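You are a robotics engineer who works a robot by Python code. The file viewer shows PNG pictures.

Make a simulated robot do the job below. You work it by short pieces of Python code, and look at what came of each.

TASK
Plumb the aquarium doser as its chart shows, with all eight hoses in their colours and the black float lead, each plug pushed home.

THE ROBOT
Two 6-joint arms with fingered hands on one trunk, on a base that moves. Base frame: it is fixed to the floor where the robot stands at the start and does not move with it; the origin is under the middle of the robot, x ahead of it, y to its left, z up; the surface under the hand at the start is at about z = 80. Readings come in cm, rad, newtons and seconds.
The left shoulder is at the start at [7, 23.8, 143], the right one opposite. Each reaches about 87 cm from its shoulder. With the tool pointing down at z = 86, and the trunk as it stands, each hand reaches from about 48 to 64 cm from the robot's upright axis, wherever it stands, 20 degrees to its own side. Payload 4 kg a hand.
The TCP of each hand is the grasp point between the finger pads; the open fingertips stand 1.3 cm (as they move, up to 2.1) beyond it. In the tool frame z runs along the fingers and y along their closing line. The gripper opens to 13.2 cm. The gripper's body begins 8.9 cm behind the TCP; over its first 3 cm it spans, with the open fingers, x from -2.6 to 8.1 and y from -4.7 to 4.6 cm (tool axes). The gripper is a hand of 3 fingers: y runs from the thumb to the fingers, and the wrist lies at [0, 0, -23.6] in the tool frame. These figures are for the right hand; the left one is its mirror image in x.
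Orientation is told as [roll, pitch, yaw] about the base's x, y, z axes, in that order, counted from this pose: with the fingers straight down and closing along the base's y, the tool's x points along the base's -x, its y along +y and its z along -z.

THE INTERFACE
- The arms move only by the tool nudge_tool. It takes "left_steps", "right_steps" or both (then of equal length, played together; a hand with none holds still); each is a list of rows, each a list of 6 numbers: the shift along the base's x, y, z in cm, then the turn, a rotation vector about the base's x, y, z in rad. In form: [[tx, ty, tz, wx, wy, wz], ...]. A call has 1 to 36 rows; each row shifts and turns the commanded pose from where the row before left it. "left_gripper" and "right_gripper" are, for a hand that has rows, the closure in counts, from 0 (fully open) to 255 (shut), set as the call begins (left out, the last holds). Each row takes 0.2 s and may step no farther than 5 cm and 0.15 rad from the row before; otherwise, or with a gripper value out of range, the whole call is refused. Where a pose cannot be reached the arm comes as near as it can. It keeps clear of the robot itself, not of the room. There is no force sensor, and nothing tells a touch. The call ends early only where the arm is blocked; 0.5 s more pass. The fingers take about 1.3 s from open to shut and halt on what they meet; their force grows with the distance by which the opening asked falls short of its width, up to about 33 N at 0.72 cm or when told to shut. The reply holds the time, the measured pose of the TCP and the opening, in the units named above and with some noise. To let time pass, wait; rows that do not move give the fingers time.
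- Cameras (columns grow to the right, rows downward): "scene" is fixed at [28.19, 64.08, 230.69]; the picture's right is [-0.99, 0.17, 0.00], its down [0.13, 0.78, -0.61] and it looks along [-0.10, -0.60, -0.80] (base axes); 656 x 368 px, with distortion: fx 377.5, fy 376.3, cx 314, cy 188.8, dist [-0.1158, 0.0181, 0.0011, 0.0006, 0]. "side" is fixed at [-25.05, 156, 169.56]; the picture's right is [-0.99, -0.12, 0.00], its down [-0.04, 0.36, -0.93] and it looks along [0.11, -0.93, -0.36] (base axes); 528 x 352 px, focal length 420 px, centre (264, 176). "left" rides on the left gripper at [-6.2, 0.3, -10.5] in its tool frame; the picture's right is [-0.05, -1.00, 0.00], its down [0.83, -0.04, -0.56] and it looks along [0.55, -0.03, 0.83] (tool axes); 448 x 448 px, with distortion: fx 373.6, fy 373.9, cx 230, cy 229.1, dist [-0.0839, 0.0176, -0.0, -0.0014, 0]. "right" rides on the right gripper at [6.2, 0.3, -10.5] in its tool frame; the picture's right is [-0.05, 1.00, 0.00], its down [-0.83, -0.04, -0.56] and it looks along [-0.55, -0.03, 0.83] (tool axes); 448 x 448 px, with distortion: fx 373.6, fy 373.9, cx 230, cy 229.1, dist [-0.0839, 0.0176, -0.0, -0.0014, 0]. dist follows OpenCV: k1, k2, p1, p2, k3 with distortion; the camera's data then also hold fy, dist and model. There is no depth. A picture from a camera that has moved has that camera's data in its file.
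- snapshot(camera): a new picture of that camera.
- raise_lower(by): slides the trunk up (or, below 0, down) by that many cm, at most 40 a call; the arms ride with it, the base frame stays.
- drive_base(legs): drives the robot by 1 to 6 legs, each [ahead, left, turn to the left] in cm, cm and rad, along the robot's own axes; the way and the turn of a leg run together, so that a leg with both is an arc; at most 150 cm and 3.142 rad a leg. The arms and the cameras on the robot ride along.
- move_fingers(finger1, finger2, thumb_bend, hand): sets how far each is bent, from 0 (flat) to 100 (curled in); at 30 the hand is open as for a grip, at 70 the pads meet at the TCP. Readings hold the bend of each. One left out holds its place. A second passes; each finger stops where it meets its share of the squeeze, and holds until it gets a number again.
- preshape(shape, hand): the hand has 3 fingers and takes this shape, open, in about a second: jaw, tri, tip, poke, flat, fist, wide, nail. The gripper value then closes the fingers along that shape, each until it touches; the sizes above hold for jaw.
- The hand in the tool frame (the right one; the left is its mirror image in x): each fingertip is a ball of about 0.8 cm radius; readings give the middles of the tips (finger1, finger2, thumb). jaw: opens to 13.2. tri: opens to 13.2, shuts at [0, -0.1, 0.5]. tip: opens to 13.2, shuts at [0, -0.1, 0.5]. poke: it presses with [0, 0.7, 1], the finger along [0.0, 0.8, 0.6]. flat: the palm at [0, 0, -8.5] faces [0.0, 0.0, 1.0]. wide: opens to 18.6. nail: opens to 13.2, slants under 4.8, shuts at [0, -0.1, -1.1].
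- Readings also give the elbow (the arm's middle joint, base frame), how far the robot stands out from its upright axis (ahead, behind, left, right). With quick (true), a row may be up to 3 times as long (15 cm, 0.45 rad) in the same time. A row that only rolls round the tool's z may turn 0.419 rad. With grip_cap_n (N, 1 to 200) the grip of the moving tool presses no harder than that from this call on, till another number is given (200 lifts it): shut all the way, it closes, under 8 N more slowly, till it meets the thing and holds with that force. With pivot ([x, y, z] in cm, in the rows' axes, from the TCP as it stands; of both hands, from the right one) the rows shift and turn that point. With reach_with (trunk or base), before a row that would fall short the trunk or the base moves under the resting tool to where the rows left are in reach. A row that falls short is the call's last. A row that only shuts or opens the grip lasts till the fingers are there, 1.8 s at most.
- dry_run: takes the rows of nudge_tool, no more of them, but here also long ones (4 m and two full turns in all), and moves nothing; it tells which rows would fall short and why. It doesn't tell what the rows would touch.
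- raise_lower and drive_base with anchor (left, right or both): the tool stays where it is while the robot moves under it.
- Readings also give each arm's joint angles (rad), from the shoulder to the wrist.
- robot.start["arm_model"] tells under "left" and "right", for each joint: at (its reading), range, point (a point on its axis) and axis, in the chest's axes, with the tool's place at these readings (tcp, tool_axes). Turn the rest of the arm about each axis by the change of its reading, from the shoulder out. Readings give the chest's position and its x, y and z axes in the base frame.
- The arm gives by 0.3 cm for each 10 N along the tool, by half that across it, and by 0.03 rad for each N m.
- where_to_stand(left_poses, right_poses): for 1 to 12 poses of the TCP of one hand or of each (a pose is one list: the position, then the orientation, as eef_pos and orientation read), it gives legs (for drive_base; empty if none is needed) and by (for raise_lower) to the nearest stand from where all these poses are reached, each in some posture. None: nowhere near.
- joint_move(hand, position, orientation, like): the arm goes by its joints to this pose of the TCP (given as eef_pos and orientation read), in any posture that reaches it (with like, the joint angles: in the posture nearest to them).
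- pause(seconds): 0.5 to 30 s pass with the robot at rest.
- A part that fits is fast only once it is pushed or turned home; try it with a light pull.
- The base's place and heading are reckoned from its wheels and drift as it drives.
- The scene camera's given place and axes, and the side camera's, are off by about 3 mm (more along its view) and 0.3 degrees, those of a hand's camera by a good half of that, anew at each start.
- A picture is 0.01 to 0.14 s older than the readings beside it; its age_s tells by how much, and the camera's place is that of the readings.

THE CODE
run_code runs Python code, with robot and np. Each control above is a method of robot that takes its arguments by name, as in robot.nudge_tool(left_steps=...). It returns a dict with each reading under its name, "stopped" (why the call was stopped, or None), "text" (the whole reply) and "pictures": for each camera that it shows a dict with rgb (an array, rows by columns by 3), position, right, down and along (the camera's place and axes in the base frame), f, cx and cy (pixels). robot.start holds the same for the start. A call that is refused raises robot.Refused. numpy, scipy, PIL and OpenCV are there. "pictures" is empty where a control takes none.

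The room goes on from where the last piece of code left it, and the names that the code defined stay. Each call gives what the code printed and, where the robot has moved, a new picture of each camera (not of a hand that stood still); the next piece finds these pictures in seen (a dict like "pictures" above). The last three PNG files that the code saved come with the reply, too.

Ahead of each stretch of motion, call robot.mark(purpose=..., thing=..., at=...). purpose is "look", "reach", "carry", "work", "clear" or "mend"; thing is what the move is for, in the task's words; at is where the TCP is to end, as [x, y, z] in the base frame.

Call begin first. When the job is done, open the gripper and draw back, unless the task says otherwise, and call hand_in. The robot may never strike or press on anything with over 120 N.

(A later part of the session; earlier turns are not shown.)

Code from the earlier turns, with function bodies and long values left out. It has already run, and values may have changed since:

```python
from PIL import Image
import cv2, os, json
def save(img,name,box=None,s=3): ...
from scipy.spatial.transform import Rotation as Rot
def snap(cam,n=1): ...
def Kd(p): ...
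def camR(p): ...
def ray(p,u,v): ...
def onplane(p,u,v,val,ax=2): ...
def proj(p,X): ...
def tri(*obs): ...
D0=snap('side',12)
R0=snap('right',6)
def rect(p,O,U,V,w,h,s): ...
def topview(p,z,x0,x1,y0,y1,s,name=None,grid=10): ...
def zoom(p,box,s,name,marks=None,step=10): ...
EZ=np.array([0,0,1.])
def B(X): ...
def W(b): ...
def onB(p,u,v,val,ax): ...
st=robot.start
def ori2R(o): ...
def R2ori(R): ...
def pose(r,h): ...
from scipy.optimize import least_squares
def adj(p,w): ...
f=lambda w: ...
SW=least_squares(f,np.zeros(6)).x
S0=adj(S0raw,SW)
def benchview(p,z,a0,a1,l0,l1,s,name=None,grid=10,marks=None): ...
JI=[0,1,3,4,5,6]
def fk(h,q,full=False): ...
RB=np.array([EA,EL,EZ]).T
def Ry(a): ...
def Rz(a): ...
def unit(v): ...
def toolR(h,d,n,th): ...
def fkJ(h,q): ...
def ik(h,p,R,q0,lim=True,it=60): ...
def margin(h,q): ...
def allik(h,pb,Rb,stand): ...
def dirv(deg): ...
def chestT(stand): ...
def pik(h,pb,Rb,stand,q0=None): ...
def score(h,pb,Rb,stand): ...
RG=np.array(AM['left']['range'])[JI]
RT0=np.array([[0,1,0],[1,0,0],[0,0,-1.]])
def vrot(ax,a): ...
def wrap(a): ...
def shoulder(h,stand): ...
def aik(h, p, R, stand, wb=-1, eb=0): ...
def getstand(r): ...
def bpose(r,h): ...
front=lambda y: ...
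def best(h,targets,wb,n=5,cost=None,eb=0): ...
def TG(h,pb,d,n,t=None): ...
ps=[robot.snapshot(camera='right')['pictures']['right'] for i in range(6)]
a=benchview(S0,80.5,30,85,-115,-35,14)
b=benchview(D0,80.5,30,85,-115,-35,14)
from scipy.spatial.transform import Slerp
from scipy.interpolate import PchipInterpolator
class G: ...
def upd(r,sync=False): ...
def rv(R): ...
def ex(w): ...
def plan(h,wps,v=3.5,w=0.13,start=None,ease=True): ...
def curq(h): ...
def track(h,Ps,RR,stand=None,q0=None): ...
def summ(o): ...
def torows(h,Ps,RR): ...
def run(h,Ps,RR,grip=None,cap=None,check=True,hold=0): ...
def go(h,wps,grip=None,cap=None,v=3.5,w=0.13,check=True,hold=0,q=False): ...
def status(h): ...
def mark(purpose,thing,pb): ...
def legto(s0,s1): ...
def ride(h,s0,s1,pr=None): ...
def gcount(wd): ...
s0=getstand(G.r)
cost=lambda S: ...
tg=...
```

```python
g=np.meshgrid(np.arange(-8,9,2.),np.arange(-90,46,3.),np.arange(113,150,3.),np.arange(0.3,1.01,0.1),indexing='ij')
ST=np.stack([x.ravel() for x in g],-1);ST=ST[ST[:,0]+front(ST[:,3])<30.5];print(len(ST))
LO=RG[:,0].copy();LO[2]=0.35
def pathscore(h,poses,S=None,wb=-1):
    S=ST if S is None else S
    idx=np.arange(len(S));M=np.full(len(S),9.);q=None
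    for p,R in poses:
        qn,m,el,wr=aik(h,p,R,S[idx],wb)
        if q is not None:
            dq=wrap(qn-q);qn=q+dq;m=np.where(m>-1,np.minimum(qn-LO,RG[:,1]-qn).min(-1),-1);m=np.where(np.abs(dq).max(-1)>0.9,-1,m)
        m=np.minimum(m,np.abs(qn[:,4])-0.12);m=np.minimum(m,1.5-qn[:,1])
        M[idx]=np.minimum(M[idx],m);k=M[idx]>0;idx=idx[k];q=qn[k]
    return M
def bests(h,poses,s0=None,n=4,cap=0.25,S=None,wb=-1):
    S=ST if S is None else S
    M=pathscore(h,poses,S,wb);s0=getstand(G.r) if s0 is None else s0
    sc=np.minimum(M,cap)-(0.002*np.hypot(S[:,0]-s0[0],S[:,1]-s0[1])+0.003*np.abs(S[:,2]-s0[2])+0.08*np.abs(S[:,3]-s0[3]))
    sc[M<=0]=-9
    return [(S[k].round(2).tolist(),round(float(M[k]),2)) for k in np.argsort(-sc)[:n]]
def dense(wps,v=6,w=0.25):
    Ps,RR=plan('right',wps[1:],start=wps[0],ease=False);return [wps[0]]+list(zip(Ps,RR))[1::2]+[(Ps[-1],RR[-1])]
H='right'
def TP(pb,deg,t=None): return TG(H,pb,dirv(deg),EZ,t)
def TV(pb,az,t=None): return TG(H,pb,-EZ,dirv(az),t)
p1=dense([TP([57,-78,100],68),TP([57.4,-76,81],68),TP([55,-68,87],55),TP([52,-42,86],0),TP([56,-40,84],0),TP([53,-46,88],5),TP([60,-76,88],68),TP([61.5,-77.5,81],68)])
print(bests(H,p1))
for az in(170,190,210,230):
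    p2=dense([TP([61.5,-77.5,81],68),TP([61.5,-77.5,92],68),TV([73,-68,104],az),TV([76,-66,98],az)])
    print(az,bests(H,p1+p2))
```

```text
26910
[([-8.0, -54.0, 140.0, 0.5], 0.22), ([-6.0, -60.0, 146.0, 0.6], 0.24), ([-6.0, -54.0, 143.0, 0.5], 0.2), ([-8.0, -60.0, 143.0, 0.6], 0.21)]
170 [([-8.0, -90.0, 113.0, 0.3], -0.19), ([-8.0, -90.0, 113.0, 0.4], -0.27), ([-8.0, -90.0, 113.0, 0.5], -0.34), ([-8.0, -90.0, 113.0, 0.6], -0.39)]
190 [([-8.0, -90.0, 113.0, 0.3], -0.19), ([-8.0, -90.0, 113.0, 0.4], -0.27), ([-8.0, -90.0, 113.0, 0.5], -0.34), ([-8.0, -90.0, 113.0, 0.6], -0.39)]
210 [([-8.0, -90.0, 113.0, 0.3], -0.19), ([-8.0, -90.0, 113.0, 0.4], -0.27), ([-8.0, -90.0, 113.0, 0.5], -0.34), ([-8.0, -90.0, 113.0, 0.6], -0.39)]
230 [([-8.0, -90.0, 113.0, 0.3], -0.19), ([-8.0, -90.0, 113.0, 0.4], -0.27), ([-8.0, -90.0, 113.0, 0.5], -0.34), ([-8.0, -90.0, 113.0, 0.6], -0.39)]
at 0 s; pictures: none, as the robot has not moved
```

```python
def afk(h,q,stand):
    s=1 if h=='left' else -1;S,Rc=shoulder(h,stand);q=np.asarray(q,float)
    R01=Rc@vrot(1,-q[...,0])@vrot(0,s*q[...,1]);el=S+R01@np.array([3,0,-32.05]);R3=R01@vrot(1,-q[...,2])
    wr=el+R3@np.array([-3,0,-31.55]);R=R3@vrot(2,s*q[...,3])@vrot(1,-q[...,4])@vrot(2,s*q[...,5])@RT0
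    return wr+23.64*R[...,:,2],R,el,wr
def hybrid(h,vias,goal,stand=None,start=None,v=3.5,w=0.13,wb=-1,fr=(0,1)):
    # TCP along the vias, wrist joints blended evenly
    stand=getstand(G.r) if stand is None else np.array(stand,float);p0,Rs=start or G.cmd[h]
    qa=aik(h,p0,Rs,stand,wb)[0];qb=aik(h,goal[0],goal[1],stand,wb)[0]
    P=np.array([p0]+[np.array(x,float) for x in vias]+[goal[0]]);c=np.r_[0,np.cumsum(np.linalg.norm(np.diff(P,axis=0),axis=1)+0.5)];c/=c[-1]
    fp=PchipInterpolator(c,P) if len(P)>2 else (lambda t:P[0]+t*(P[1]-P[0]))
    q=qa.copy();out=[];N=60
    for t in np.linspace(0,1,N+1)[1:]:
        u=np.clip((t-fr[0])/(fr[1]-fr[0]),0,1);q[3:]=qa[3:]+u*(qb[3:]-qa[3:]);tp=fp(t)
        for it in range(15):
            Q=np.tile(q,(4,1));Q[1:,:3]+=np.eye(3)*1e-4;pp=afk(h,Q,stand)[0];e=tp-pp[0]
            if np.linalg.norm(e)<1e-3:break
            Jm=(pp[1:]-pp[0]).T/1e-4;q[:3]+=np.clip(Jm.T@np.linalg.solve(Jm@Jm.T+np.eye(3)*1,e),-.2,.2)
        pp,R,_,_=afk(h,q,stand);out.append((pp,R))
    out[-1]=goal
    Pa=np.array([p0]+[o[0] for o in out]);Ra=np.array([Rs]+[o[1] for o in out])
    c=np.r_[0,np.cumsum([max(np.linalg.norm(Pa[i+1]-Pa[i])/v,np.linalg.norm(rv(Ra[i].T@Ra[i+1]))/w,1e-3) for i in range(N)])]
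    n=int(np.ceil(c[-1]))+1;wt=np.ones(n);wt[0]=.55;wt[-1]=.45;t=np.clip(np.cumsum(wt)/wt.sum()*c[-1],0,c[-1])
    return np.stack([np.interp(t,c,Pa[:,k]) for k in range(3)],-1),Slerp(c,Rot.from_matrix(Ra))(t).as_matrix()
# obstacles in the bench frame
OB={'table':([33,-250,70],[92,25,80]),'doser':([58.3,-42.6,80],[70.3,-11,93]),'heads':([57.3,-36.7,87.4],[58.4,-11.5,92.5]),'tank':([73.5,-70,80],[88,-45.5,96.2]),
 'FR':([39.5,-33.3,80],[49.6,-25.8,93.5]),'FL':([40,-7.7,80],[50.3,-0.2,93.5]),'BL':([70.8,-7.8,80],[81,-0.5,93.5]),'BR':([74.5,-24.6,80],[85,-17.4,93.5]),
 'cFR':([41.2,-31.6,93],[45.4,-27.4,96]),'cFL':([41.8,-6,93],[46,-1.8,96]),'cBL':([72.6,-6.2,93],[76.8,-2,96]),'cBR':([76.2,-23,93],[80.4,-18.8,96]),'chart':([88.5,-52,96],[91,0,128])}
def handsph(h,wd=2):
    s=1 if h=='right' else -1;L=[]
    for z,y in((0.5,wd/2+0.8),(-1.5,wd/2+1),(-3.5,wd/2+1.8),(-6,3.3),(-8.5,3.6)):
        L+=[(1.2,y,z,0.8),(-1.2,y,z,0.8),(0,-y,z,0.85)]
    for z in(-10.5,-12.5):
        for y in(-2.2,0,2.2):L.append((0,y,z,2.7))
    L+=[(7.0*s,0.3,-11.5,1.7),(0,0,-16,3.8),(0,0,-19.5,4.2),(0,0,-23.6,5.3),(-4*s,0,-13.5,1.5)]
    return np.array(L)
def clear(h,Ps,RR,stand=None,skip=(),wd=2,wb=-1):
    stand=getstand(G.r) if stand is None else np.array(stand,float);L=handsph(h,wd);res={}
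    for i,(p,R) in enumerate(zip(Ps,RR)):
        q,m,el,wr=aik(h,p,R,stand,wb)
        C=np.vstack([p+L[:,:3]@R.T,[wr+(el-wr)*u for u in(.2,.4,.6,.8,1)]]);r=np.r_[L[:,3],4.5,4.5,5,5.5,6.5]
        for k,(lo,hi) in OB.items():
            if k in skip: continue
            d=np.linalg.norm(np.maximum(np.maximum(lo-C,C-hi),0),axis=1)-r;j=d.argmin()
            if k not in res or d[j]<res[k][0]:res[k]=(round(float(d[j]),1),i,int(j))
    return {k:v for k,v in sorted(res.items(),key=lambda kv:kv[1][0]) if v[0]<4}
def ends(h,poses,s0=None,n=4,cap=0.3,S=None):
    S=ST if S is None else S;M=np.full(len(S),9.)
    for p,R in poses:
        q,m,el,wr=aik(h,p,R,S,-1);M=np.minimum(M,np.minimum(np.minimum(m,np.abs(q[:,4])-0.15),1.45-q[:,1]))
    s0=getstand(G.r) if s0 is None else s0
    sc=np.minimum(M,cap)-(0.002*np.hypot(S[:,0]-s0[0],S[:,1]-s0[1])+0.003*np.abs(S[:,2]-s0[2])+0.08*np.abs(S[:,3]-s0[3]));sc[M<=0]=-9
    return [(S[k].round(2).tolist(),round(float(M[k]),2)) for k in np.argsort(-sc)[:n]]
base=[TP([57,-78,98],68),TP([57.4,-76,81],68),TP([52,-42,86],0),TP([56,-40,84],0),TP([61.5,-77.5,81],68)]
for az in(170,185,200,215,230):
    print(az,ends(H,base+[TV([76,-66,102],az),TV([76,-66,98],az)]))
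```

```text
170 [([-8.0, -48.0, 134.0, 0.4], 0.19), ([-8.0, -48.0, 131.0, 0.4], 0.18), ([-6.0, -48.0, 134.0, 0.4], 0.15), ([-8.0, -48.0, 128.0, 0.4], 0.17)]
185 [([-8.0, -48.0, 131.0, 0.4], 0.18), ([-8.0, -54.0, 137.0, 0.5], 0.17), ([-6.0, -48.0, 134.0, 0.4], 0.15), ([-8.0, -48.0, 128.0, 0.4], 0.17)]
200 [([-8.0, -42.0, 125.0, 0.3], 0.15), ([-6.0, -42.0, 128.0, 0.3], 0.13), ([-6.0, -42.0, 131.0, 0.3], 0.11), ([-8.0, -45.0, 131.0, 0.3], 0.12)]
215 [([-8.0, -54.0, 140.0, 0.5], 0.22), ([-6.0, -54.0, 143.0, 0.5], 0.2), ([-8.0, -48.0, 134.0, 0.4], 0.19), ([-8.0, -57.0, 143.0, 0.5], 0.18)]
230 [([-8.0, -48.0, 134.0, 0.4], 0.19), ([-6.0, -48.0, 137.0, 0.4], 0.17), ([-4.0, -54.0, 143.0, 0.5], 0.17), ([-4.0, -60.0, 146.0, 0.6], 0.2)]
at 0 s; pictures: none, as the robot has not moved
```

```python
print('counter',[B(onplane(S0,*uv,90)) for uv in((455,130),(490,230),(530,350))])
CAMP={'right':np.array([6.2,0.3,-10.5])}
def camfrom(p,R,h='right'):
    c=dict(R0);Rw=RB@R;c['position']=W(p)+Rw@CAMP[h]
    c['right']=Rw@unit([-0.05,1,0]);c['down']=Rw@unit([-0.83,-0.04,-0.56]);c['along']=Rw@unit([-0.55,-0.03,0.83]);return c
S1=[-6,-54,143,0.5]
look={'chartTL':[89.5,0,127],'chartTR':[89.5,-51,127],'chartBL':[89.5,0,98],'chartBR':[89.5,-51,98],'FR':[39.5,-29.5,89],'FL':[40,-4,89],'BL':[71,-4,89],'BR':[74.5,-21,89]}
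for pb,azd,tl in(([38,-58,108],40,42),([36,-64,108],40,42),([34,-68,106],42,45),([40,-68,108],40,42)):
    t=TP(pb,azd,np.radians(tl));q,m,el,wr=aik(H,*t,S1,-1);c=camfrom(*t)
    print(pb,q,m,{k:np.round(proj(c,W(v))).astype(int).tolist() for k,v in look.items()})
    Ps,RR=hybrid(H,[],TP([56,-79,90],68),S1,t);print(summ(track(H,Ps,RR,S1,q)),clear(H,Ps,RR,S1))
print(legto(s0,S1),ride(H,s0,S1)[0],ride('left',s0,S1)[0])
```

```text
counter [array([-59.73, -79.04,  90.  ]), array([-61.79, -16.06,  90.  ]), array([-64.25,  35.96,  90.  ])]
[38, -58, 108] [-0.77  0.78  2.65  0.16 -1.03 -1.02] -0.13760254527717253 {'chartTL': [297, 391], 'chartTR': [51, 438], 'chartBL': [289, 263], 'chartBR': [63, 239], 'FR': [444, 74], 'FL': [514, 147], 'BL': [339, 203], 'BR': [265, 192]}
rows 13 minmargin -0.13@0 maxstep 0.19 endq [-0.16  0.91  1.43  1.09 -1.17 -2.42] elbowz 123 {}
[36, -64, 108] [-1.17  1.57  2.68 -0.4  -1.01  0.03] -1.0 {'chartTL': [308, 387], 'chartTR': [89, 428], 'chartBL': [299, 265], 'chartBR': [96, 245], 'FR': [448, 104], 'FL': [511, 161], 'BL': [348, 210], 'BR': [281, 201]}
rows 35 minmargin -1.00@0 maxstep 0.85 endq [-1.4   2.23  1.43  0.38  0.25 -0.38] elbowz 126 {}
[34, -68, 106] [-1.43  1.57  2.58 -0.8  -0.98  0.23] -1.0 {'chartTL': [298, 373], 'chartTR': [99, 416], 'chartBL': [292, 259], 'chartBR': [102, 244], 'FR': [438, 126], 'FL': [493, 170], 'BL': [340, 209], 'BR': [277, 201]}
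rows 28 minmargin -1.00@0 maxstep 0.44 endq [-0.16  0.91  1.43  1.09 -1.17 -2.42] elbowz 123 {}
[40, -68, 108] [-1.09  1.57  2.57 -0.34 -0.89  0.04] -1.0 {'chartTL': [332, 386], 'chartTR': [123, 429], 'chartBL': [322, 264], 'chartBR': [128, 243], 'FR': [499, 101], 'FL': [546, 159], 'BL': [374, 209], 'BR': [310, 199]}
rows 100 minmargin -1.00@0 maxstep 0.46 endq [-1.4   2.23  1.43  3.52 -0.25 -3.52] elbowz 118 {}
[-23.89745388759275, -49.000941150237104, 0.324] [ 52.8  -73.65 112.68] [ 13.62  -2.45 112.42]
at 0 s; pictures: none, as the robot has not moved
```

```python
t=TP([52,-62,107],36,np.radians(46));q,m,el,wr=aik(H,*t,S1,-1);c=camfrom(*t)
print(q,m,{k:np.round(proj(c,W(v))).astype(int).tolist() for k,v in look.items()})
assert m>0.1
def drive(s1,thing,purpose='reach',anchor=None,h='right'):
    s0=getstand(G.r);s1=np.array(s1,float);leg=legto(s0,s1)
    mark(purpose,thing,ride(h,s0,np.r_[s1[:2],s0[2],s1[3]])[0])
    r=robot.drive_base(legs=[leg]);upd(r,True);print('stand',getstand(r),r['t']);return r
r=drive(S1,'black float lead');print(r['text'])
```

```text
[-0.74  1.57  2.3   0.02 -0.64 -0.11] -1.0 {'chartTL': [384, 376], 'chartTR': [141, 438], 'chartBL': [371, 234], 'chartBR': [141, 211], 'FR': [709, -33], 'FL': [709, 85], 'BL': [442, 165], 'BR': [366, 153]}
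Traceback (most recent call last):
  File "code20", line 4, in <module>
    assert m>0.1
           ^^^^^
AssertionError
at 0 s; pictures: none, as the robot has not moved
```

```python
res=[]
for a in(46,50,54,58):
  for l in(-48,-54,-60,-66):
    for z in(103,107):
      for azd in(15,22,29,36):
        for tl in(38,44,50):
            t=TP([a,l,z],azd,np.radians(tl));q,m,el,wr=aik(H,*t,S1,-1)
            if m<0.12 or q[1]>1.2 or q[4]>-0.35:continue
            c=camfrom(*t);uv=proj(c,W([[89.5,-3,122],[89.5,-50,122],[89.5,-3,99],[89.5,-50,99],[71,-4,89]]))
            res.append((round(min(uv.min(),(447-uv).min())),a,l,z,azd,tl,q.round(2).tolist()))
res.sort(key=lambda x:-x[0])
for x in res[:10]:print(x)
```

```text
(43, 46, -54, 103, 36, 50, [-0.51, 0.28, 2.32, 0.18, -0.9, -1.49])
(40, 46, -60, 103, 36, 50, [-0.7, 0.79, 2.34, 0.09, -0.69, -0.93])
(40, 50, -54, 107, 36, 50, [-0.37, 0.45, 2.34, 0.26, -1.03, -1.35])
(34, 50, -54, 103, 36, 50, [-0.39, 0.37, 2.23, 0.25, -0.91, -1.45])
(34, 54, -48, 107, 36, 50, [-0.13, 0.12, 2.17, 0.18, -1.15, -1.62])
(33, 50, -54, 107, 36, 44, [-0.28, 0.43, 2.34, 0.31, -1.21, -1.38])
(30, 50, -48, 107, 36, 50, [-0.24, 0.01, 2.28, 0.11, -1.15, -1.69])
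(27, 46, -48, 103, 36, 50, [-0.4, -0.13, 2.26, 0.07, -0.99, -1.82])
(27, 46, -48, 107, 36, 50, [-0.36, -0.15, 2.37, 0.05, -1.13, -1.82])
(23, 50, -48, 103, 36, 50, [-0.28, 0.01, 2.18, 0.12, -1.01, -1.71])
at 0 s; pictures: none, as the robot has not moved
```

```python
def drive(s1,thing,purpose='reach',h='right'):
    s0=getstand(G.r);s1=np.array(s1,float);leg=legto(s0,s1)
    mark(purpose,thing,ride(h,s0,np.r_[s1[:2],s0[2],s1[3]])[0])
    r=robot.drive_base(legs=[leg]);upd(r,True);print('stand',getstand(r),r['t']);return r
r=drive(S1,'black float lead');print(r['text'])
```

```text
stand [ -6.29 -52.59 143.01   0.5 ] 3.8
t: 3.8
left_eef_pos: [12.99, -3.93, 112.52]
left_orientation: [0.005, -0.021, 0.312]
left_gripper_width: 13.2
left_shape: jaw
left_bend: [30.0, 30.0, 30.0]
left_fingertips: [[-1.22, 7.41, 0.44], [1.13, 7.43, 0.42], [0.01, -7.46, 0.45]]
left_joint angles: [-0.588, 2.36, 0.0, 2.122, -1.251, 0.644, -0.922]
left_elbow: [-9.57, 0.25, 160.25]
right_eef_pos: [38.78, -81.03, 112.78]
right_orientation: [-0.01, -0.023, 0.317]
right_gripper_width: 13.2
right_shape: jaw
right_bend: [30.0, 30.0, 30.0]
right_fingertips: [[1.22, 7.45, 0.49], [-1.18, 7.39, 0.58], [0.04, -7.57, 0.43]]
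right_joint angles: [-0.401, 1.923, 0.0, 1.988, -1.452, 1.042, 2.039]
right_elbow: [14.5, -97.41, 151.88]
trunk travel left (down, up): [-87.5, 6.5]
robot x, y, heading: [-15.5, -50.65, 0.32]
stands out: [50.6, 26.0, 52.7, 62.6]
chest position: [-14.14, -51.46, 143.08]
chest axes: [[0.9494, 0.314, -0.0097], [-0.3139, 0.9494, 0.0088], [0.012, -0.0054, 0.9999]]
at 4 s; pictures: scene, right, left, side
```

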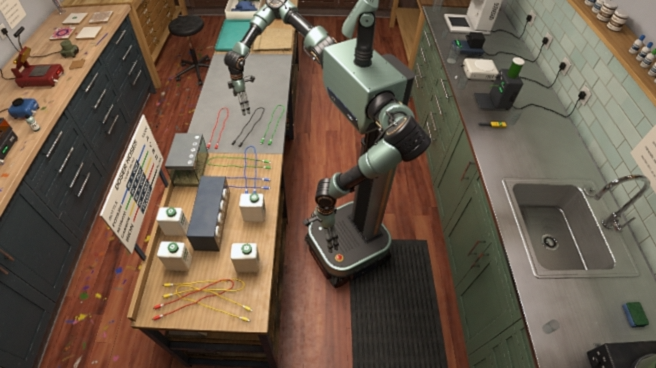

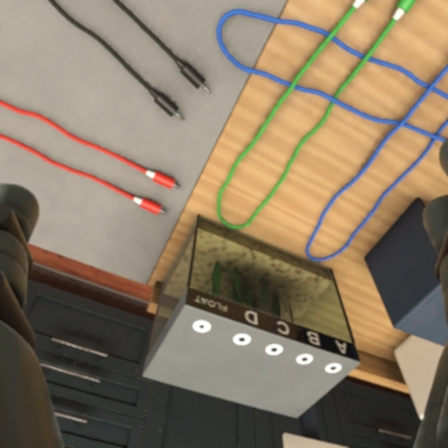

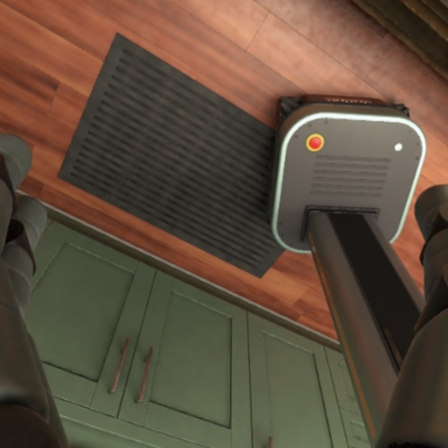

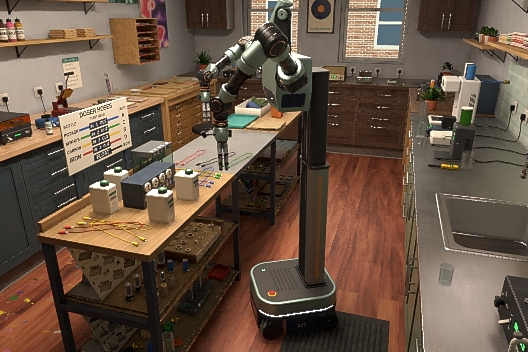

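```python
R1=snap('right',4);S1p=adj(snap('scene',8),SW);D1=snap('side',8)
t=TP([50,-53,107],36,np.radians(50));q,m,el,wr=aik(H,*t,getstand(G.r),-1);print(q,m)
def q7(q): return [float(x) for x in np.insert(q,2,0)]
mark('look','chart',t[0])
r=robot.joint_move(hand='right',position=[float(x) for x in W(t[0])],orientation=[float(x) for x in R2ori(RB@t[1])],like=q7(q))
upd(r);G.cmd[H]=t;status(H)
R2=snap('right',4)
Image.fromarray(R2['rgb'][::-1,::-1]).resize((1120,1120),Image.LANCZOS).save('a.png')
zoom(D1,(55,85,215,225),7,'b.png')
```

```text
[-0.37  0.48  2.33  0.28 -1.01 -1.33] 0.18294313837625875
t=9.7 right [ 49.99 -53.09 107.07] err [-0.01 -0.09  0.07] [0.002, 0.001, -0.005] w 13.2 q [-0.3   0.38  2.3   0.26 -1.07 -1.42] tips [[1.22, 7.45, 0.49], [-1.18, 7.39, 0.58], [0.04, -7.57, 0.43]]
at 10 s; pictures: scene, right, side, a.png, b.png
```

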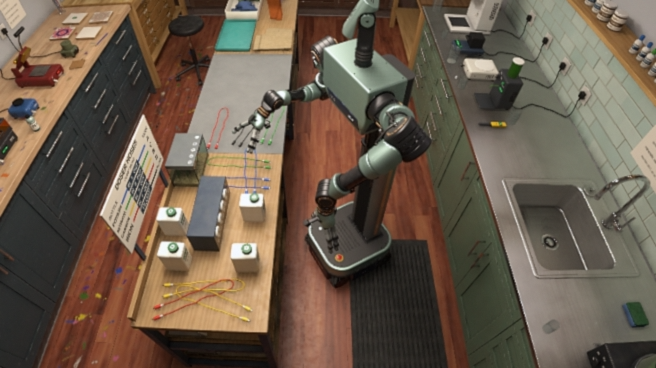

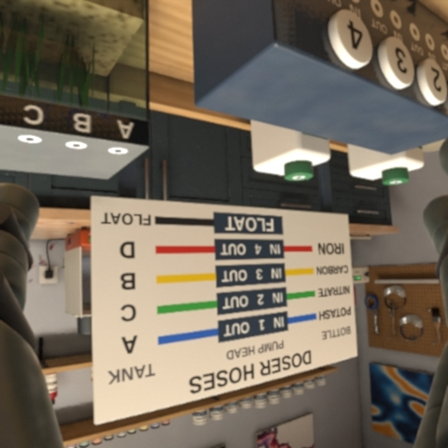

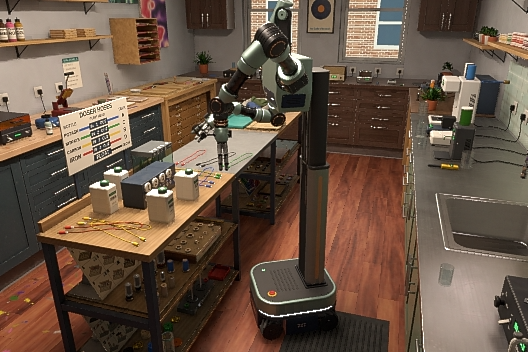

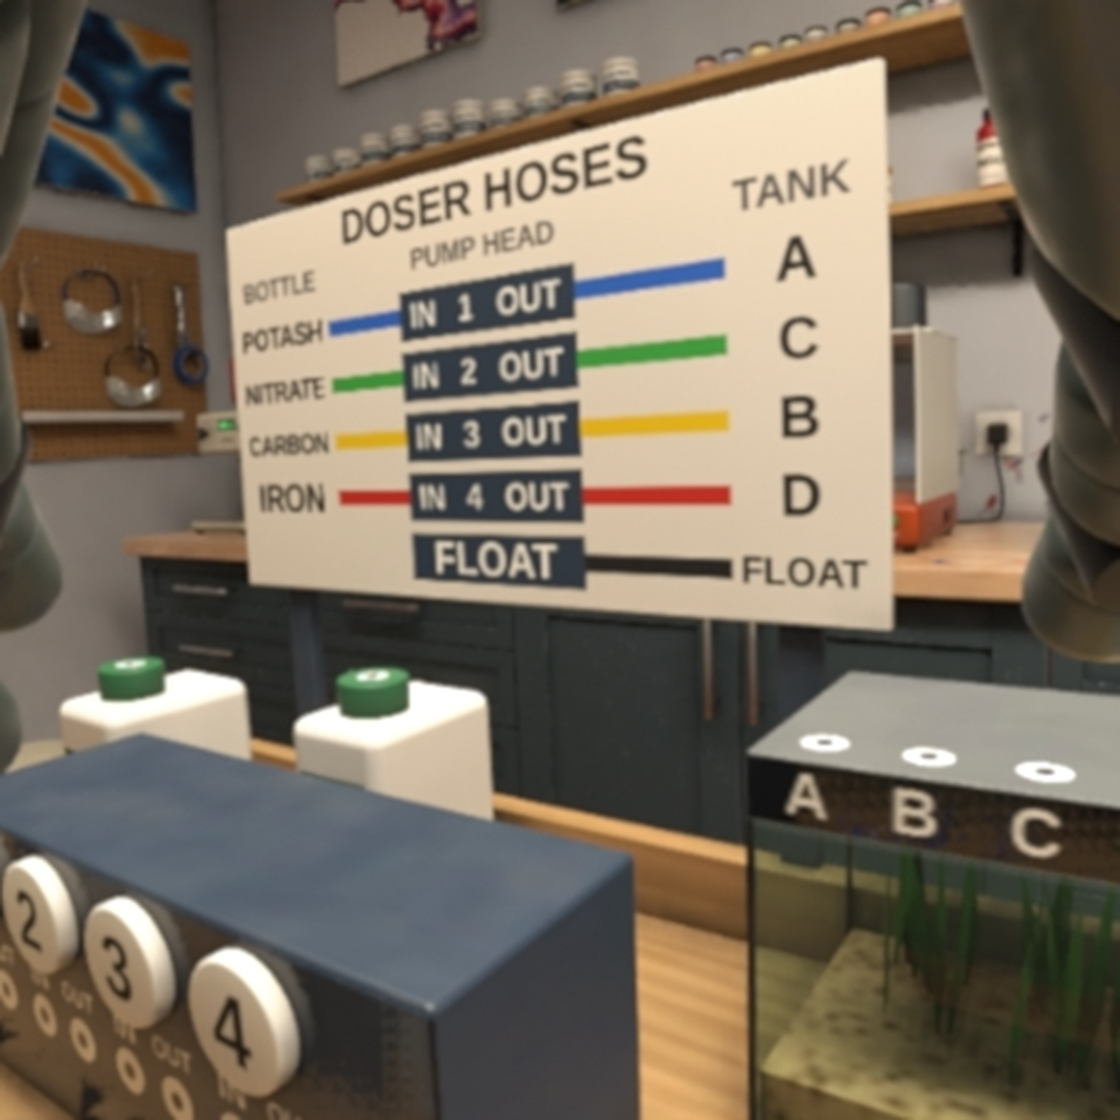

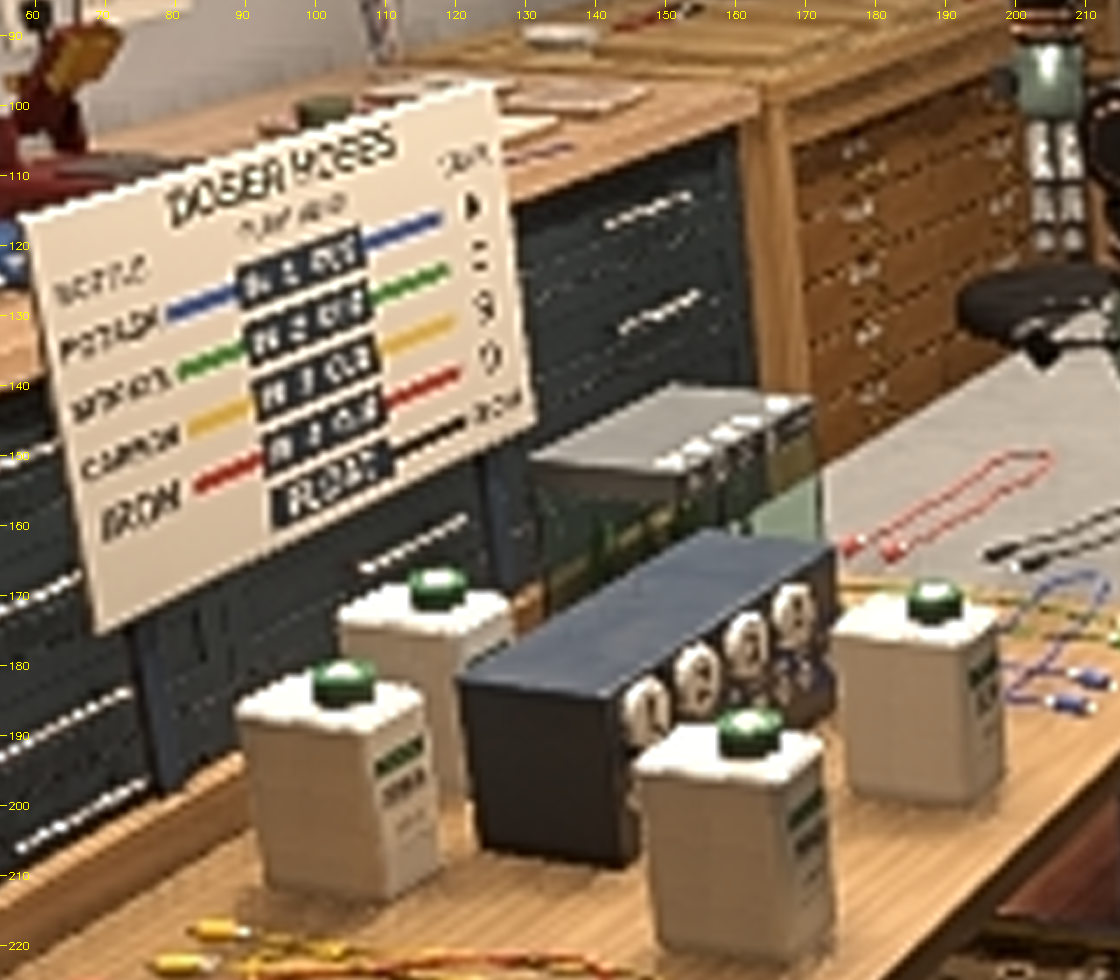

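```python
benchview(R1,80.65,52,80,-88,-66,40,'a.png',grid=2)
def blob(p,u,v,r=7,dark=False):
    g=p['rgb'].astype(float).mean(2);x0,y0=int(round(u)),int(round(v));s=g[y0-r:y0+r+1,x0-r:x0+r+1]
    w=(s.max()-s) if dark else (s-s.min());w=np.clip(w-0.5*w.max(),0,None);yy,xx=np.mgrid[-r:r+1,-r:r+1]
    return x0+(w*xx).sum()/w.sum(),y0+(w*yy).sum()/w.sum()
t1=[blob(R1,*uv,2,True) for uv in((333,368),(305,359),(274,349.5),(242,339),(202,326))]
t2=[blob(R2,*uv,2,True) for uv in((118,150.5),(76,145),(29.5,139))]
for a,b in zip(t1,t2): X,e=tri((R1,*a),(R2,*b));print(B(X),e)
for a in t1: print(onB(R1,*a,96.2,2))
zoom(R2,(320,0,448,110),8,'b.png')
```

```text
[ 75.79 -48.61  96.84] [0.21, 0.21]
[ 75.72 -52.64  96.87] [0.21, 0.21]
[ 75.71 -56.66  96.86] [0.2, 0.2]
[ 76.7  -47.64  96.2 ]
[ 76.66 -51.77  96.2 ]
[ 76.64 -55.93  96.2 ]
[ 76.61 -60.07  96.2 ]
[ 76.58 -64.96  96.2 ]
at 10 s; pictures: a.png, b.png
```

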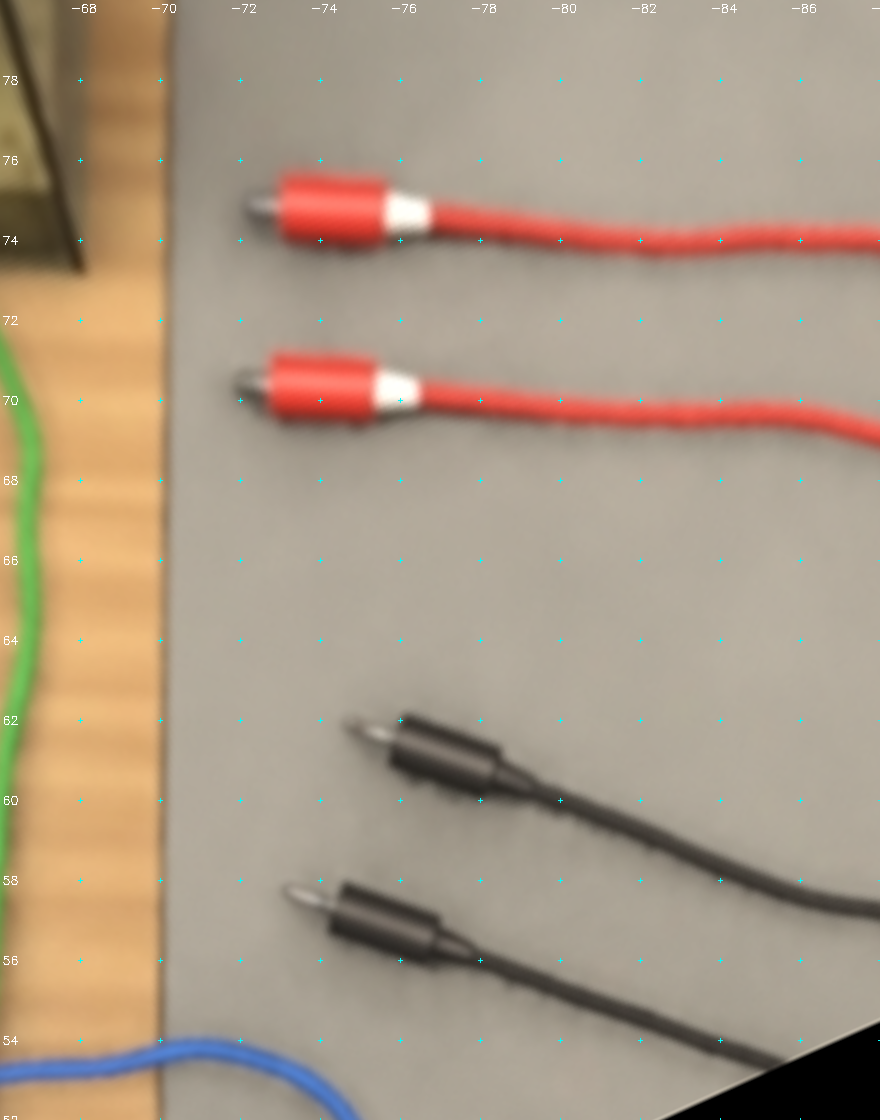

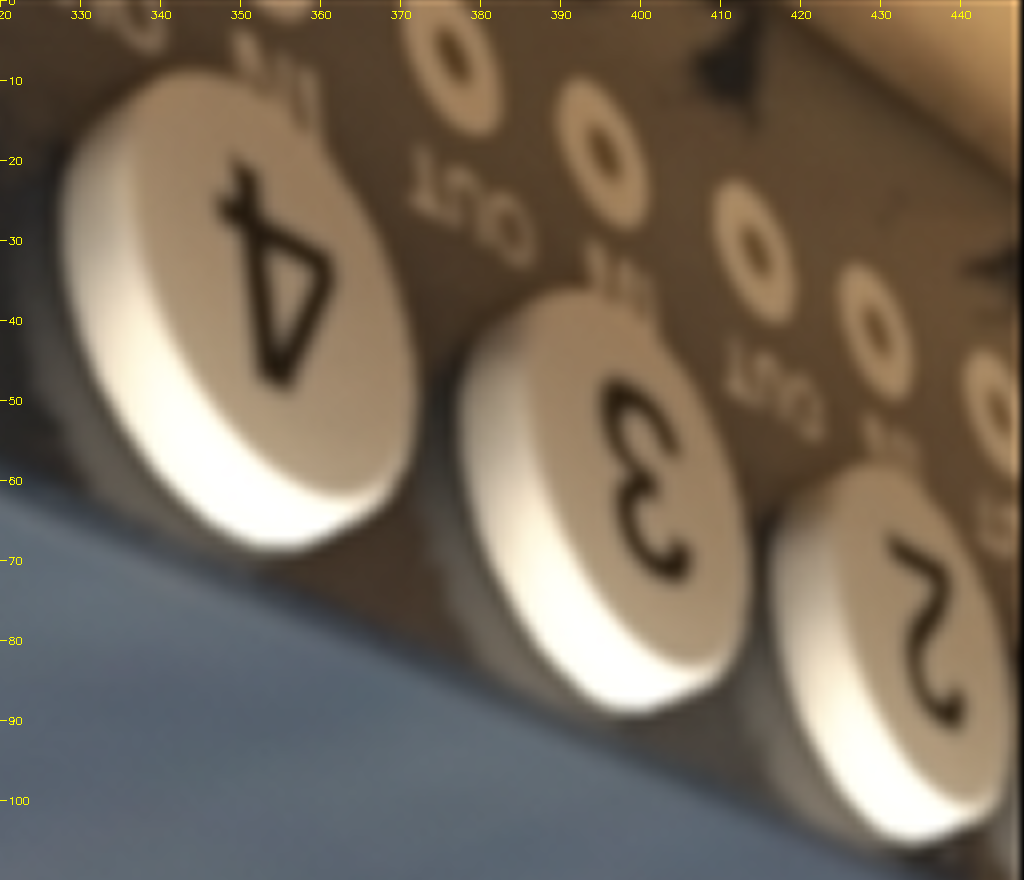

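```python
sh=np.array([57.3,-74.35,80.65]);d=dirv(72)
goal=TP(sh-d*3.0+[0,0,5.2],72)
Ps,RR=hybrid(H,[[54,-72,98]],goal);print(summ(track(H,Ps,RR)),clear(H,Ps,RR,wd=8))
mark('reach','black float lead plug',sh-d*2.2+[0,0,1])
run(H,Ps,RR,grip=gcount(3.0));status(H)
R3=snap('right',4);zoom(R3,(0,0,448,448),2.5,'a.png',step=20)
D2=snap('side',8);zoom(D2,(170,110,250,180),12,'b.png')
```

```text
rows 15 minmargin 0.18@1 maxstep 0.21 endq [-0.04  0.77  1.26  1.   -1.18 -2.62] elbowz 116 {}
t=13.7 right [ 56.44 -77.34  85.98] err [ 0.06 -0.14  0.13] [0.002, 0.004, 0.005] w 3.0 q [ 0.01  0.74  1.24  0.95 -1.22 -2.62] tips [[1.19, 2.24, 0.55], [-1.19, 2.33, 0.48], [-0.09, -2.39, 0.42]]
at 14 s; pictures: scene, right, side, a.png, b.png
```

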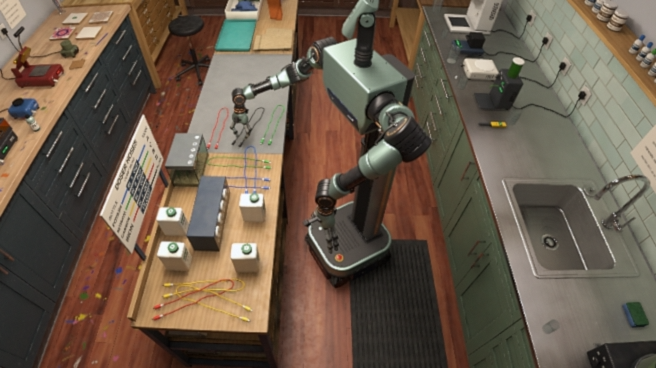

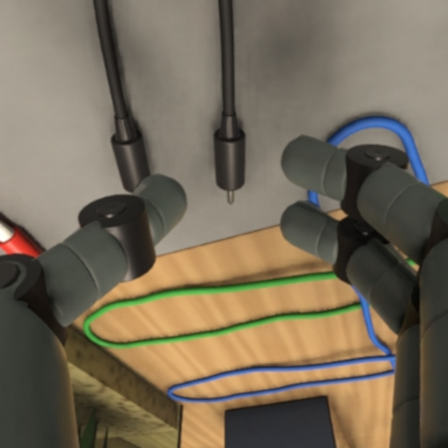

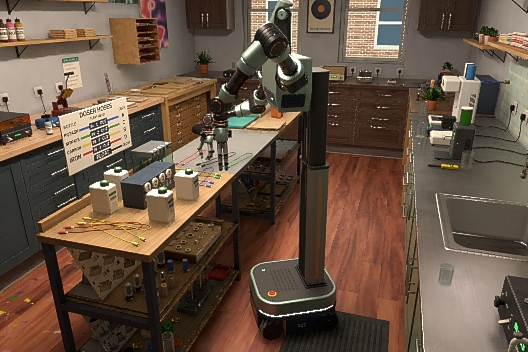

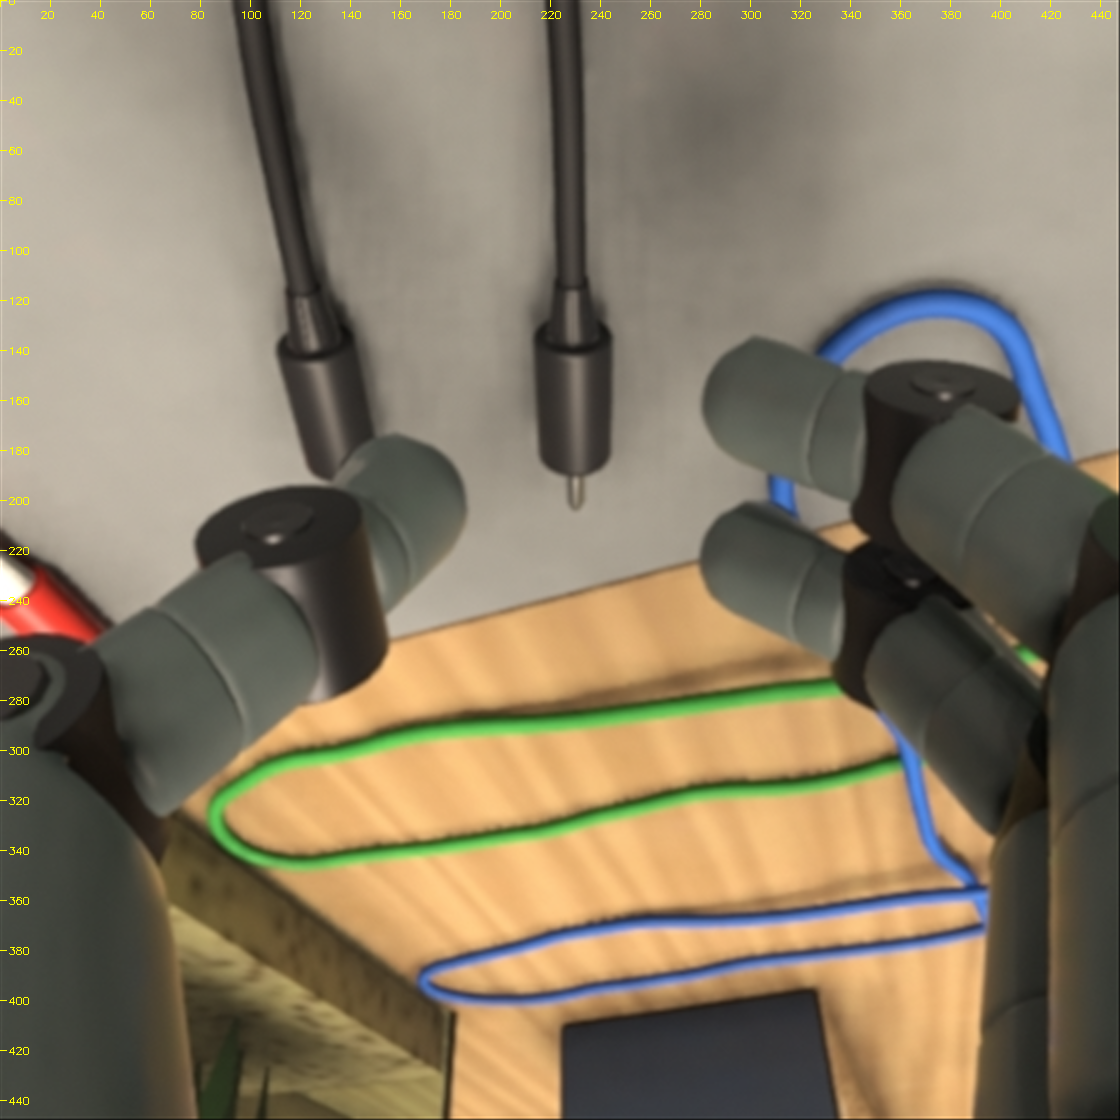

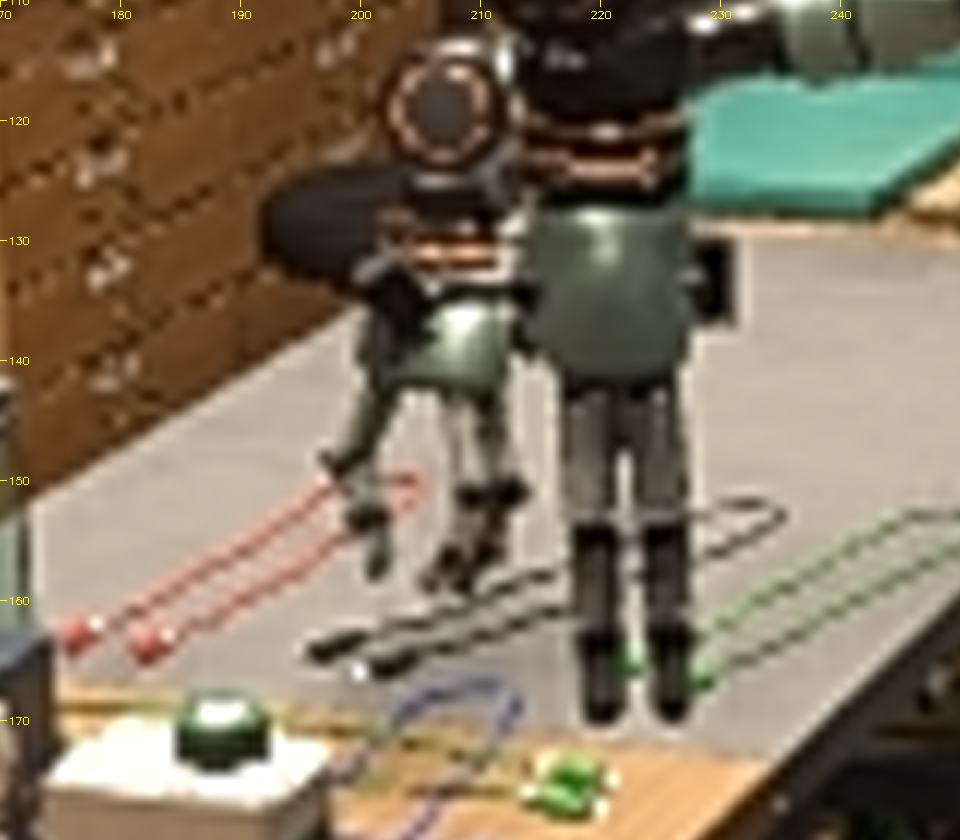

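```python
CT=camfrom(np.zeros(3),RB.T)   # camera in the tool frame
print(CT['position'],CT['along'])
for nm,uv,x in(('thumb DIP',(111,210),1.0),('f1 DIP',(377,154),2.2),('f2 DIP',(363,226),-0.2),('thumb PIP',(3,271),1.15),('f1 PIP',(470,205),2.35),('thumb nail',(157,174),0.5),('f1 nail',(302,135),1.7)):
    print(nm,onplane(CT,*uv,x,0))
print('thumb DIP dia',onplane(CT,79,217,1.0,0),onplane(CT,144,205,1.0,0))
def circ3(c,n,r,k=40):
    n=unit(n);a=unit(np.cross(n,[0.3,0.5,0.81]));b=np.cross(n,a);t=np.linspace(0,2*np.pi,k)
    return np.array(c)+r*(np.outer(np.cos(t),a)+np.outer(np.sin(t),b))
def overlay(p,box,s,name,curves,flip=False,step=20,gain=1):
    img=np.clip(p['rgb'].astype(float)*gain,0,255).astype(np.uint8)
    im=zoom(img,box,s,None,step=step)
    for c in curves:
        uv=(np.atleast_2d(c)-box[:2])*s
        if len(uv)==1: cv2.drawMarker(im,tuple(int(round(x)) for x in uv[0]),(255,0,255),cv2.MARKER_CROSS,9,1)
        else: cv2.polylines(im,[np.round(uv*16).astype(np.int32)],False,(0,255,255),1,cv2.LINE_AA,4)
    if flip: im=np.ascontiguousarray(im[::-1,::-1])
    if name: Image.fromarray(im).save(name)
    return im
def ballc(cam,c,r=0.8): return proj(cam,circ3(c,np.array(c)-cam['position'],r))
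tips=np.array([[1.2,2.3,0.5],[-1.2,2.3,0.5],[0,-2.35,0.45]])
def plugc(cam,sh,d,r,L=2.6,pin=1.25,rp=0.17):
    return [proj(cam,circ3(sh,d,r)),proj(cam,circ3(sh-d*L,d,r)),proj(cam,sh+d*pin),proj(cam,circ3(sh-d*(L+1.1),d,0.27))]
overlay(R3,(100,100,380,260),5,'a.png',[ballc(CT,t) for t in tips]+plugc(R3,W(sh),W(d),0.65))
zoom(R1,(140,45,230,130),10,'b.png')
```

```text
[  6.2   0.3 -10.5] [-0.55 -0.03  0.83]
thumb DIP [ 1.   -3.34 -1.5 ]
f1 DIP [ 2.2   4.04 -1.17]
f2 DIP [-0.2   4.04 -1.05]
thumb PIP [ 1.15 -5.06 -4.26]
f1 PIP [ 2.35  4.92 -4.22]
thumb nail [ 0.5  -2.65  1.82]
f1 nail [1.7  2.53 1.86]
thumb DIP dia [ 1.   -4.17 -1.8 ] [ 1.   -2.43 -1.3 ]
at 14 s; pictures: a.png, b.png
```

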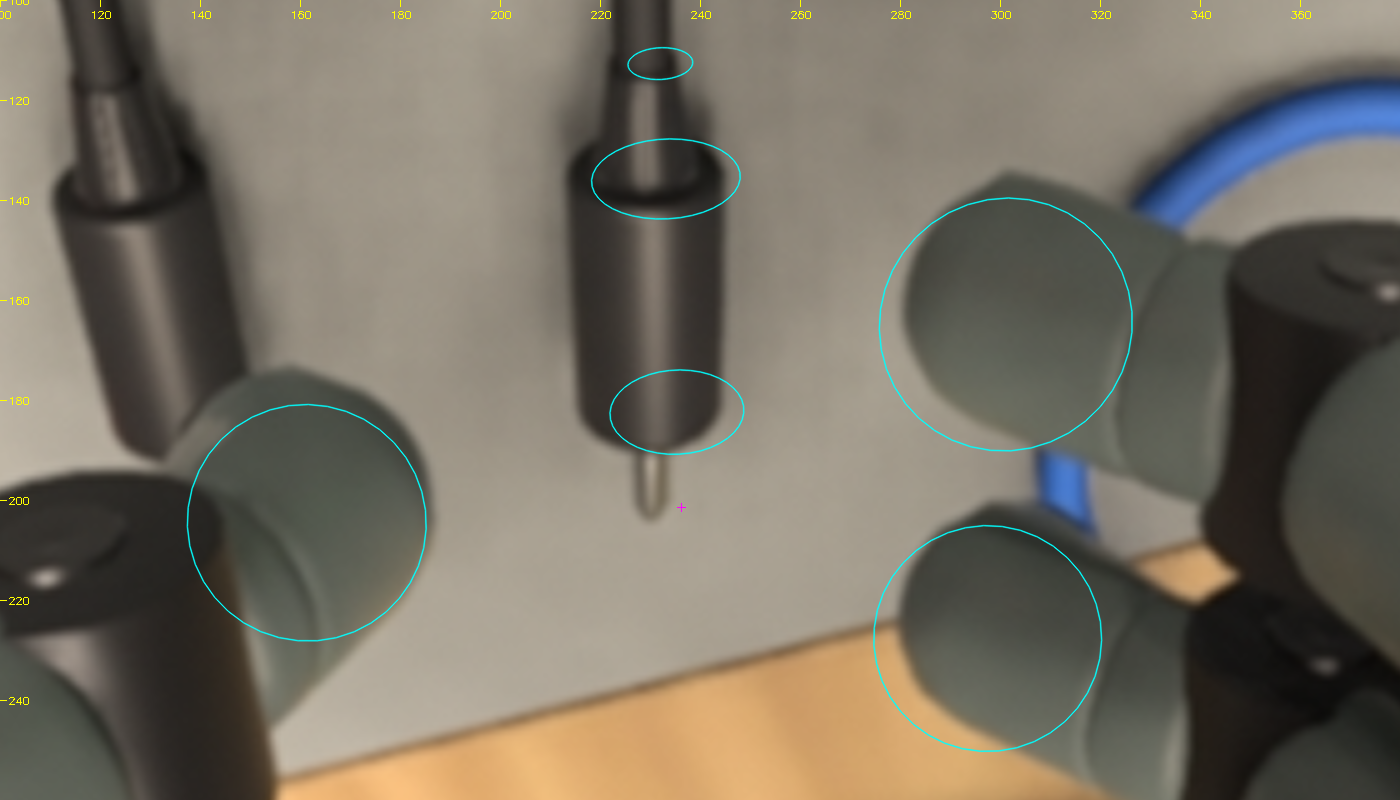

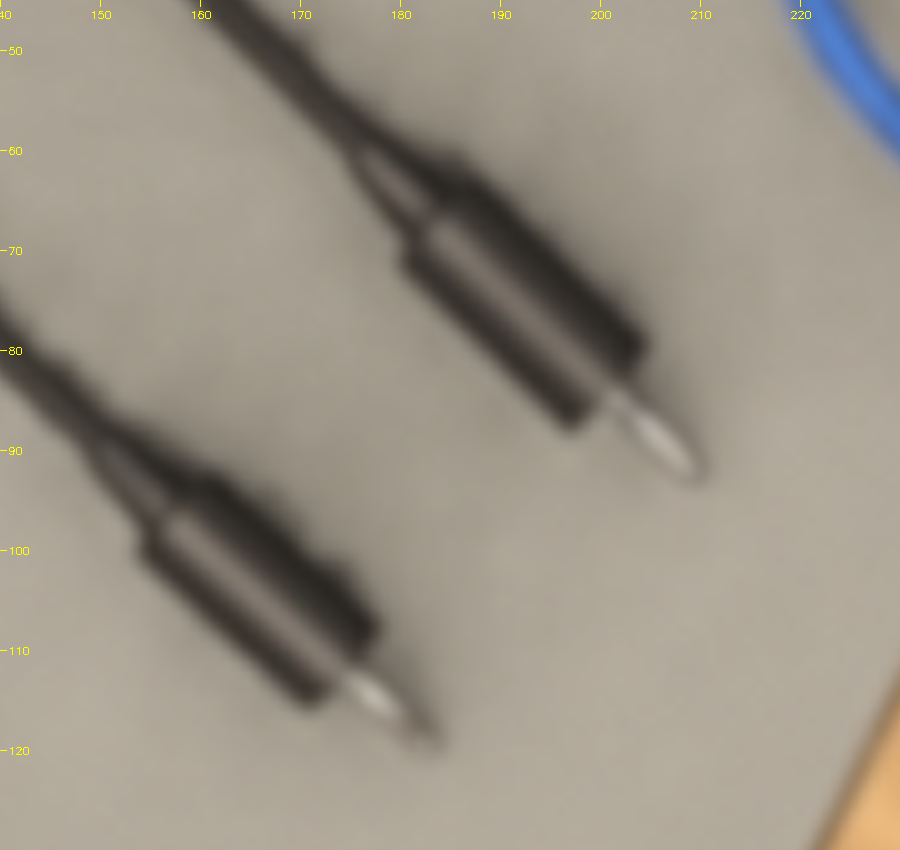

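```python
from scipy.ndimage import map_coordinates, gaussian_filter
CAMP['right']=np.array([6.2,0.2,-10.5])
def tcam(): return camfrom(np.zeros(3),RB.T)
def colf(p,col):
    x=p['rgb'].astype(float);R_,G_,B_=x[...,0],x[...,1],x[...,2];S=x.sum(2)+30
    if col=='black': return -np.log(x.mean(2)+15)
    if col=='red': return 3*(R_-1.6*G_+0.3*B_)/S
    if col=='blue': return 3*(B_-R_)/S
    if col=='green': return 3*(G_-0.6*R_-0.4*B_)/S
    if col=='yellow': return 3*(0.3*R_+0.7*G_-1.5*B_)/S
def sil(cam,sh,d,r,L):
    # outline samples of the plug body: points, outward normals in the picture, kind
    o=cam['position'];v=o-sh;vp=v-d*(v@d);D=np.linalg.norm(vp);e1=vp/D;e2=np.cross(d,e1);a=np.arccos(r/D)
    P=[];N=[];K=[]
    for sg in(1,-1):
        n=e1*np.cos(a)+sg*e2*np.sin(a)
        for s in np.linspace(0.15,L-0.25,12): P.append(sh-d*s+r*n);N.append((n,d));K.append(0)
    for t in np.linspace(-1.2,1.2,14):
        n=e1*np.cos(t)+e2*np.sin(t);tg=np.cross(d,n)
        P.append(sh+r*n);N.append((d,tg));K.append(1)
    back=v@d<-L
    for t in np.linspace(-1.25,1.25,14):
        n=e1*np.cos(t)+e2*np.sin(t);tg=np.cross(d,n)
        P.append(sh-d*L+r*n);N.append((-d,tg));K.append(2)
    P=np.array(P);uv=proj(cam,P);uo=proj(cam,P+0.01*np.array([n[0] for n in N]))-uv;ut=proj(cam,P+0.01*np.array([n[1] for n in N]))-uv
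    nn=np.stack([ut[:,1],-ut[:,0]],1);nn/=np.linalg.norm(nn,axis=1)[:,None];nn*=np.sign((nn*uo).sum(1))[:,None]
    return uv,nn,np.array(K)
def edges(f,uv,nn,w):
    t=np.arange(-w-1,w+1.01,0.25);X=uv[:,None,:]+nn[:,None,:]*t[None,:,None]
    v=map_coordinates(f,[X[...,1],X[...,0]],order=1,mode='nearest');g=-(v[:,8:]-v[:,:-8]);tt=t[4:-4]
    k=g.argmax(1);out=[]
    for i in range(len(uv)):
        m=np.abs(tt-tt[k[i]])<=1.3;ww=np.clip(g[i]-0.5*g[i,k[i]],0,None)*m;out.append((ww*tt).sum()/(ww.sum()+1e-9))
    return uv+nn*np.array(out)[:,None],g.max(1)
def fitplug(p,cam,col,mk_,x0,sig,ws=(8,4,2.5),rearw=1.0,mask=None,gmin=0.15):
    f=gaussian_filter(colf(p,col),0.5);x=np.array(x0,float);sig=np.array(sig,float)
    for w in ws:
        uv,nn,K=sil(cam,*mk_(x));E,g=edges(f,uv,nn,w);wt=np.clip(g/max(np.percentile(g,70),1e-6),0,1)*(g>gmin)*np.where(K==2,rearw,1)
        if mask is not None: wt=wt*mask(uv)
        def res(y):
            u,n,_=sil(cam,*mk_(y));return np.r_[((u-E)*nn).sum(1)*wt/0.6,(y-x0)/sig]
        s=least_squares(res,x,loss='soft_l1',x_scale=sig);x=s.x
    e=s.fun[:len(E)][wt>0.3]*0.6
    return x,E[wt>0.3],float(np.sqrt(np.mean(e**2)))
def tablemodel(x): return W([x[0],x[1],x[5]]),W(dirv(x[2])),x[3],x[4]
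x,E,e=fitplug(R3,R3,'black',tablemodel,[57.5,-74.35,71,0.65,2.6,80.65],[1,1,10,0.1,0.001,0.001],rearw=0);print(x,e)
def showplug(p,cam,m,E,name,pin=1.25,s=6,half=75,gain=1.3):
    c=proj(cam,m[0]-m[1]*1.3);box=np.array([c[0]-half,c[1]-half,c[0]+half,c[1]+half]).round().astype(int)
    return overlay(p,box,s,name,plugc(cam,m[0],m[1],m[2],m[3],pin)+[np.array([q]) for q in E],gain=gain)
showplug(R3,R3,tablemodel(x),E,'a.png',gain=1.6)
x1,E1,e=fitplug(R1,R1,'black',tablemodel,[57.3,-74.35,72,0.65,2.6,80.65],[1,1,10,0.1,0.2,0.001],ws=(3,2));print(x1,e)
```

```text
[ 57.52 -74.51  70.15   0.68   2.6   80.65] 0.1910957271146573
[ 57.29 -74.44  70.6    0.66   2.56  80.65] 0.09957373447815865
at 14 s; pictures: a.png
```

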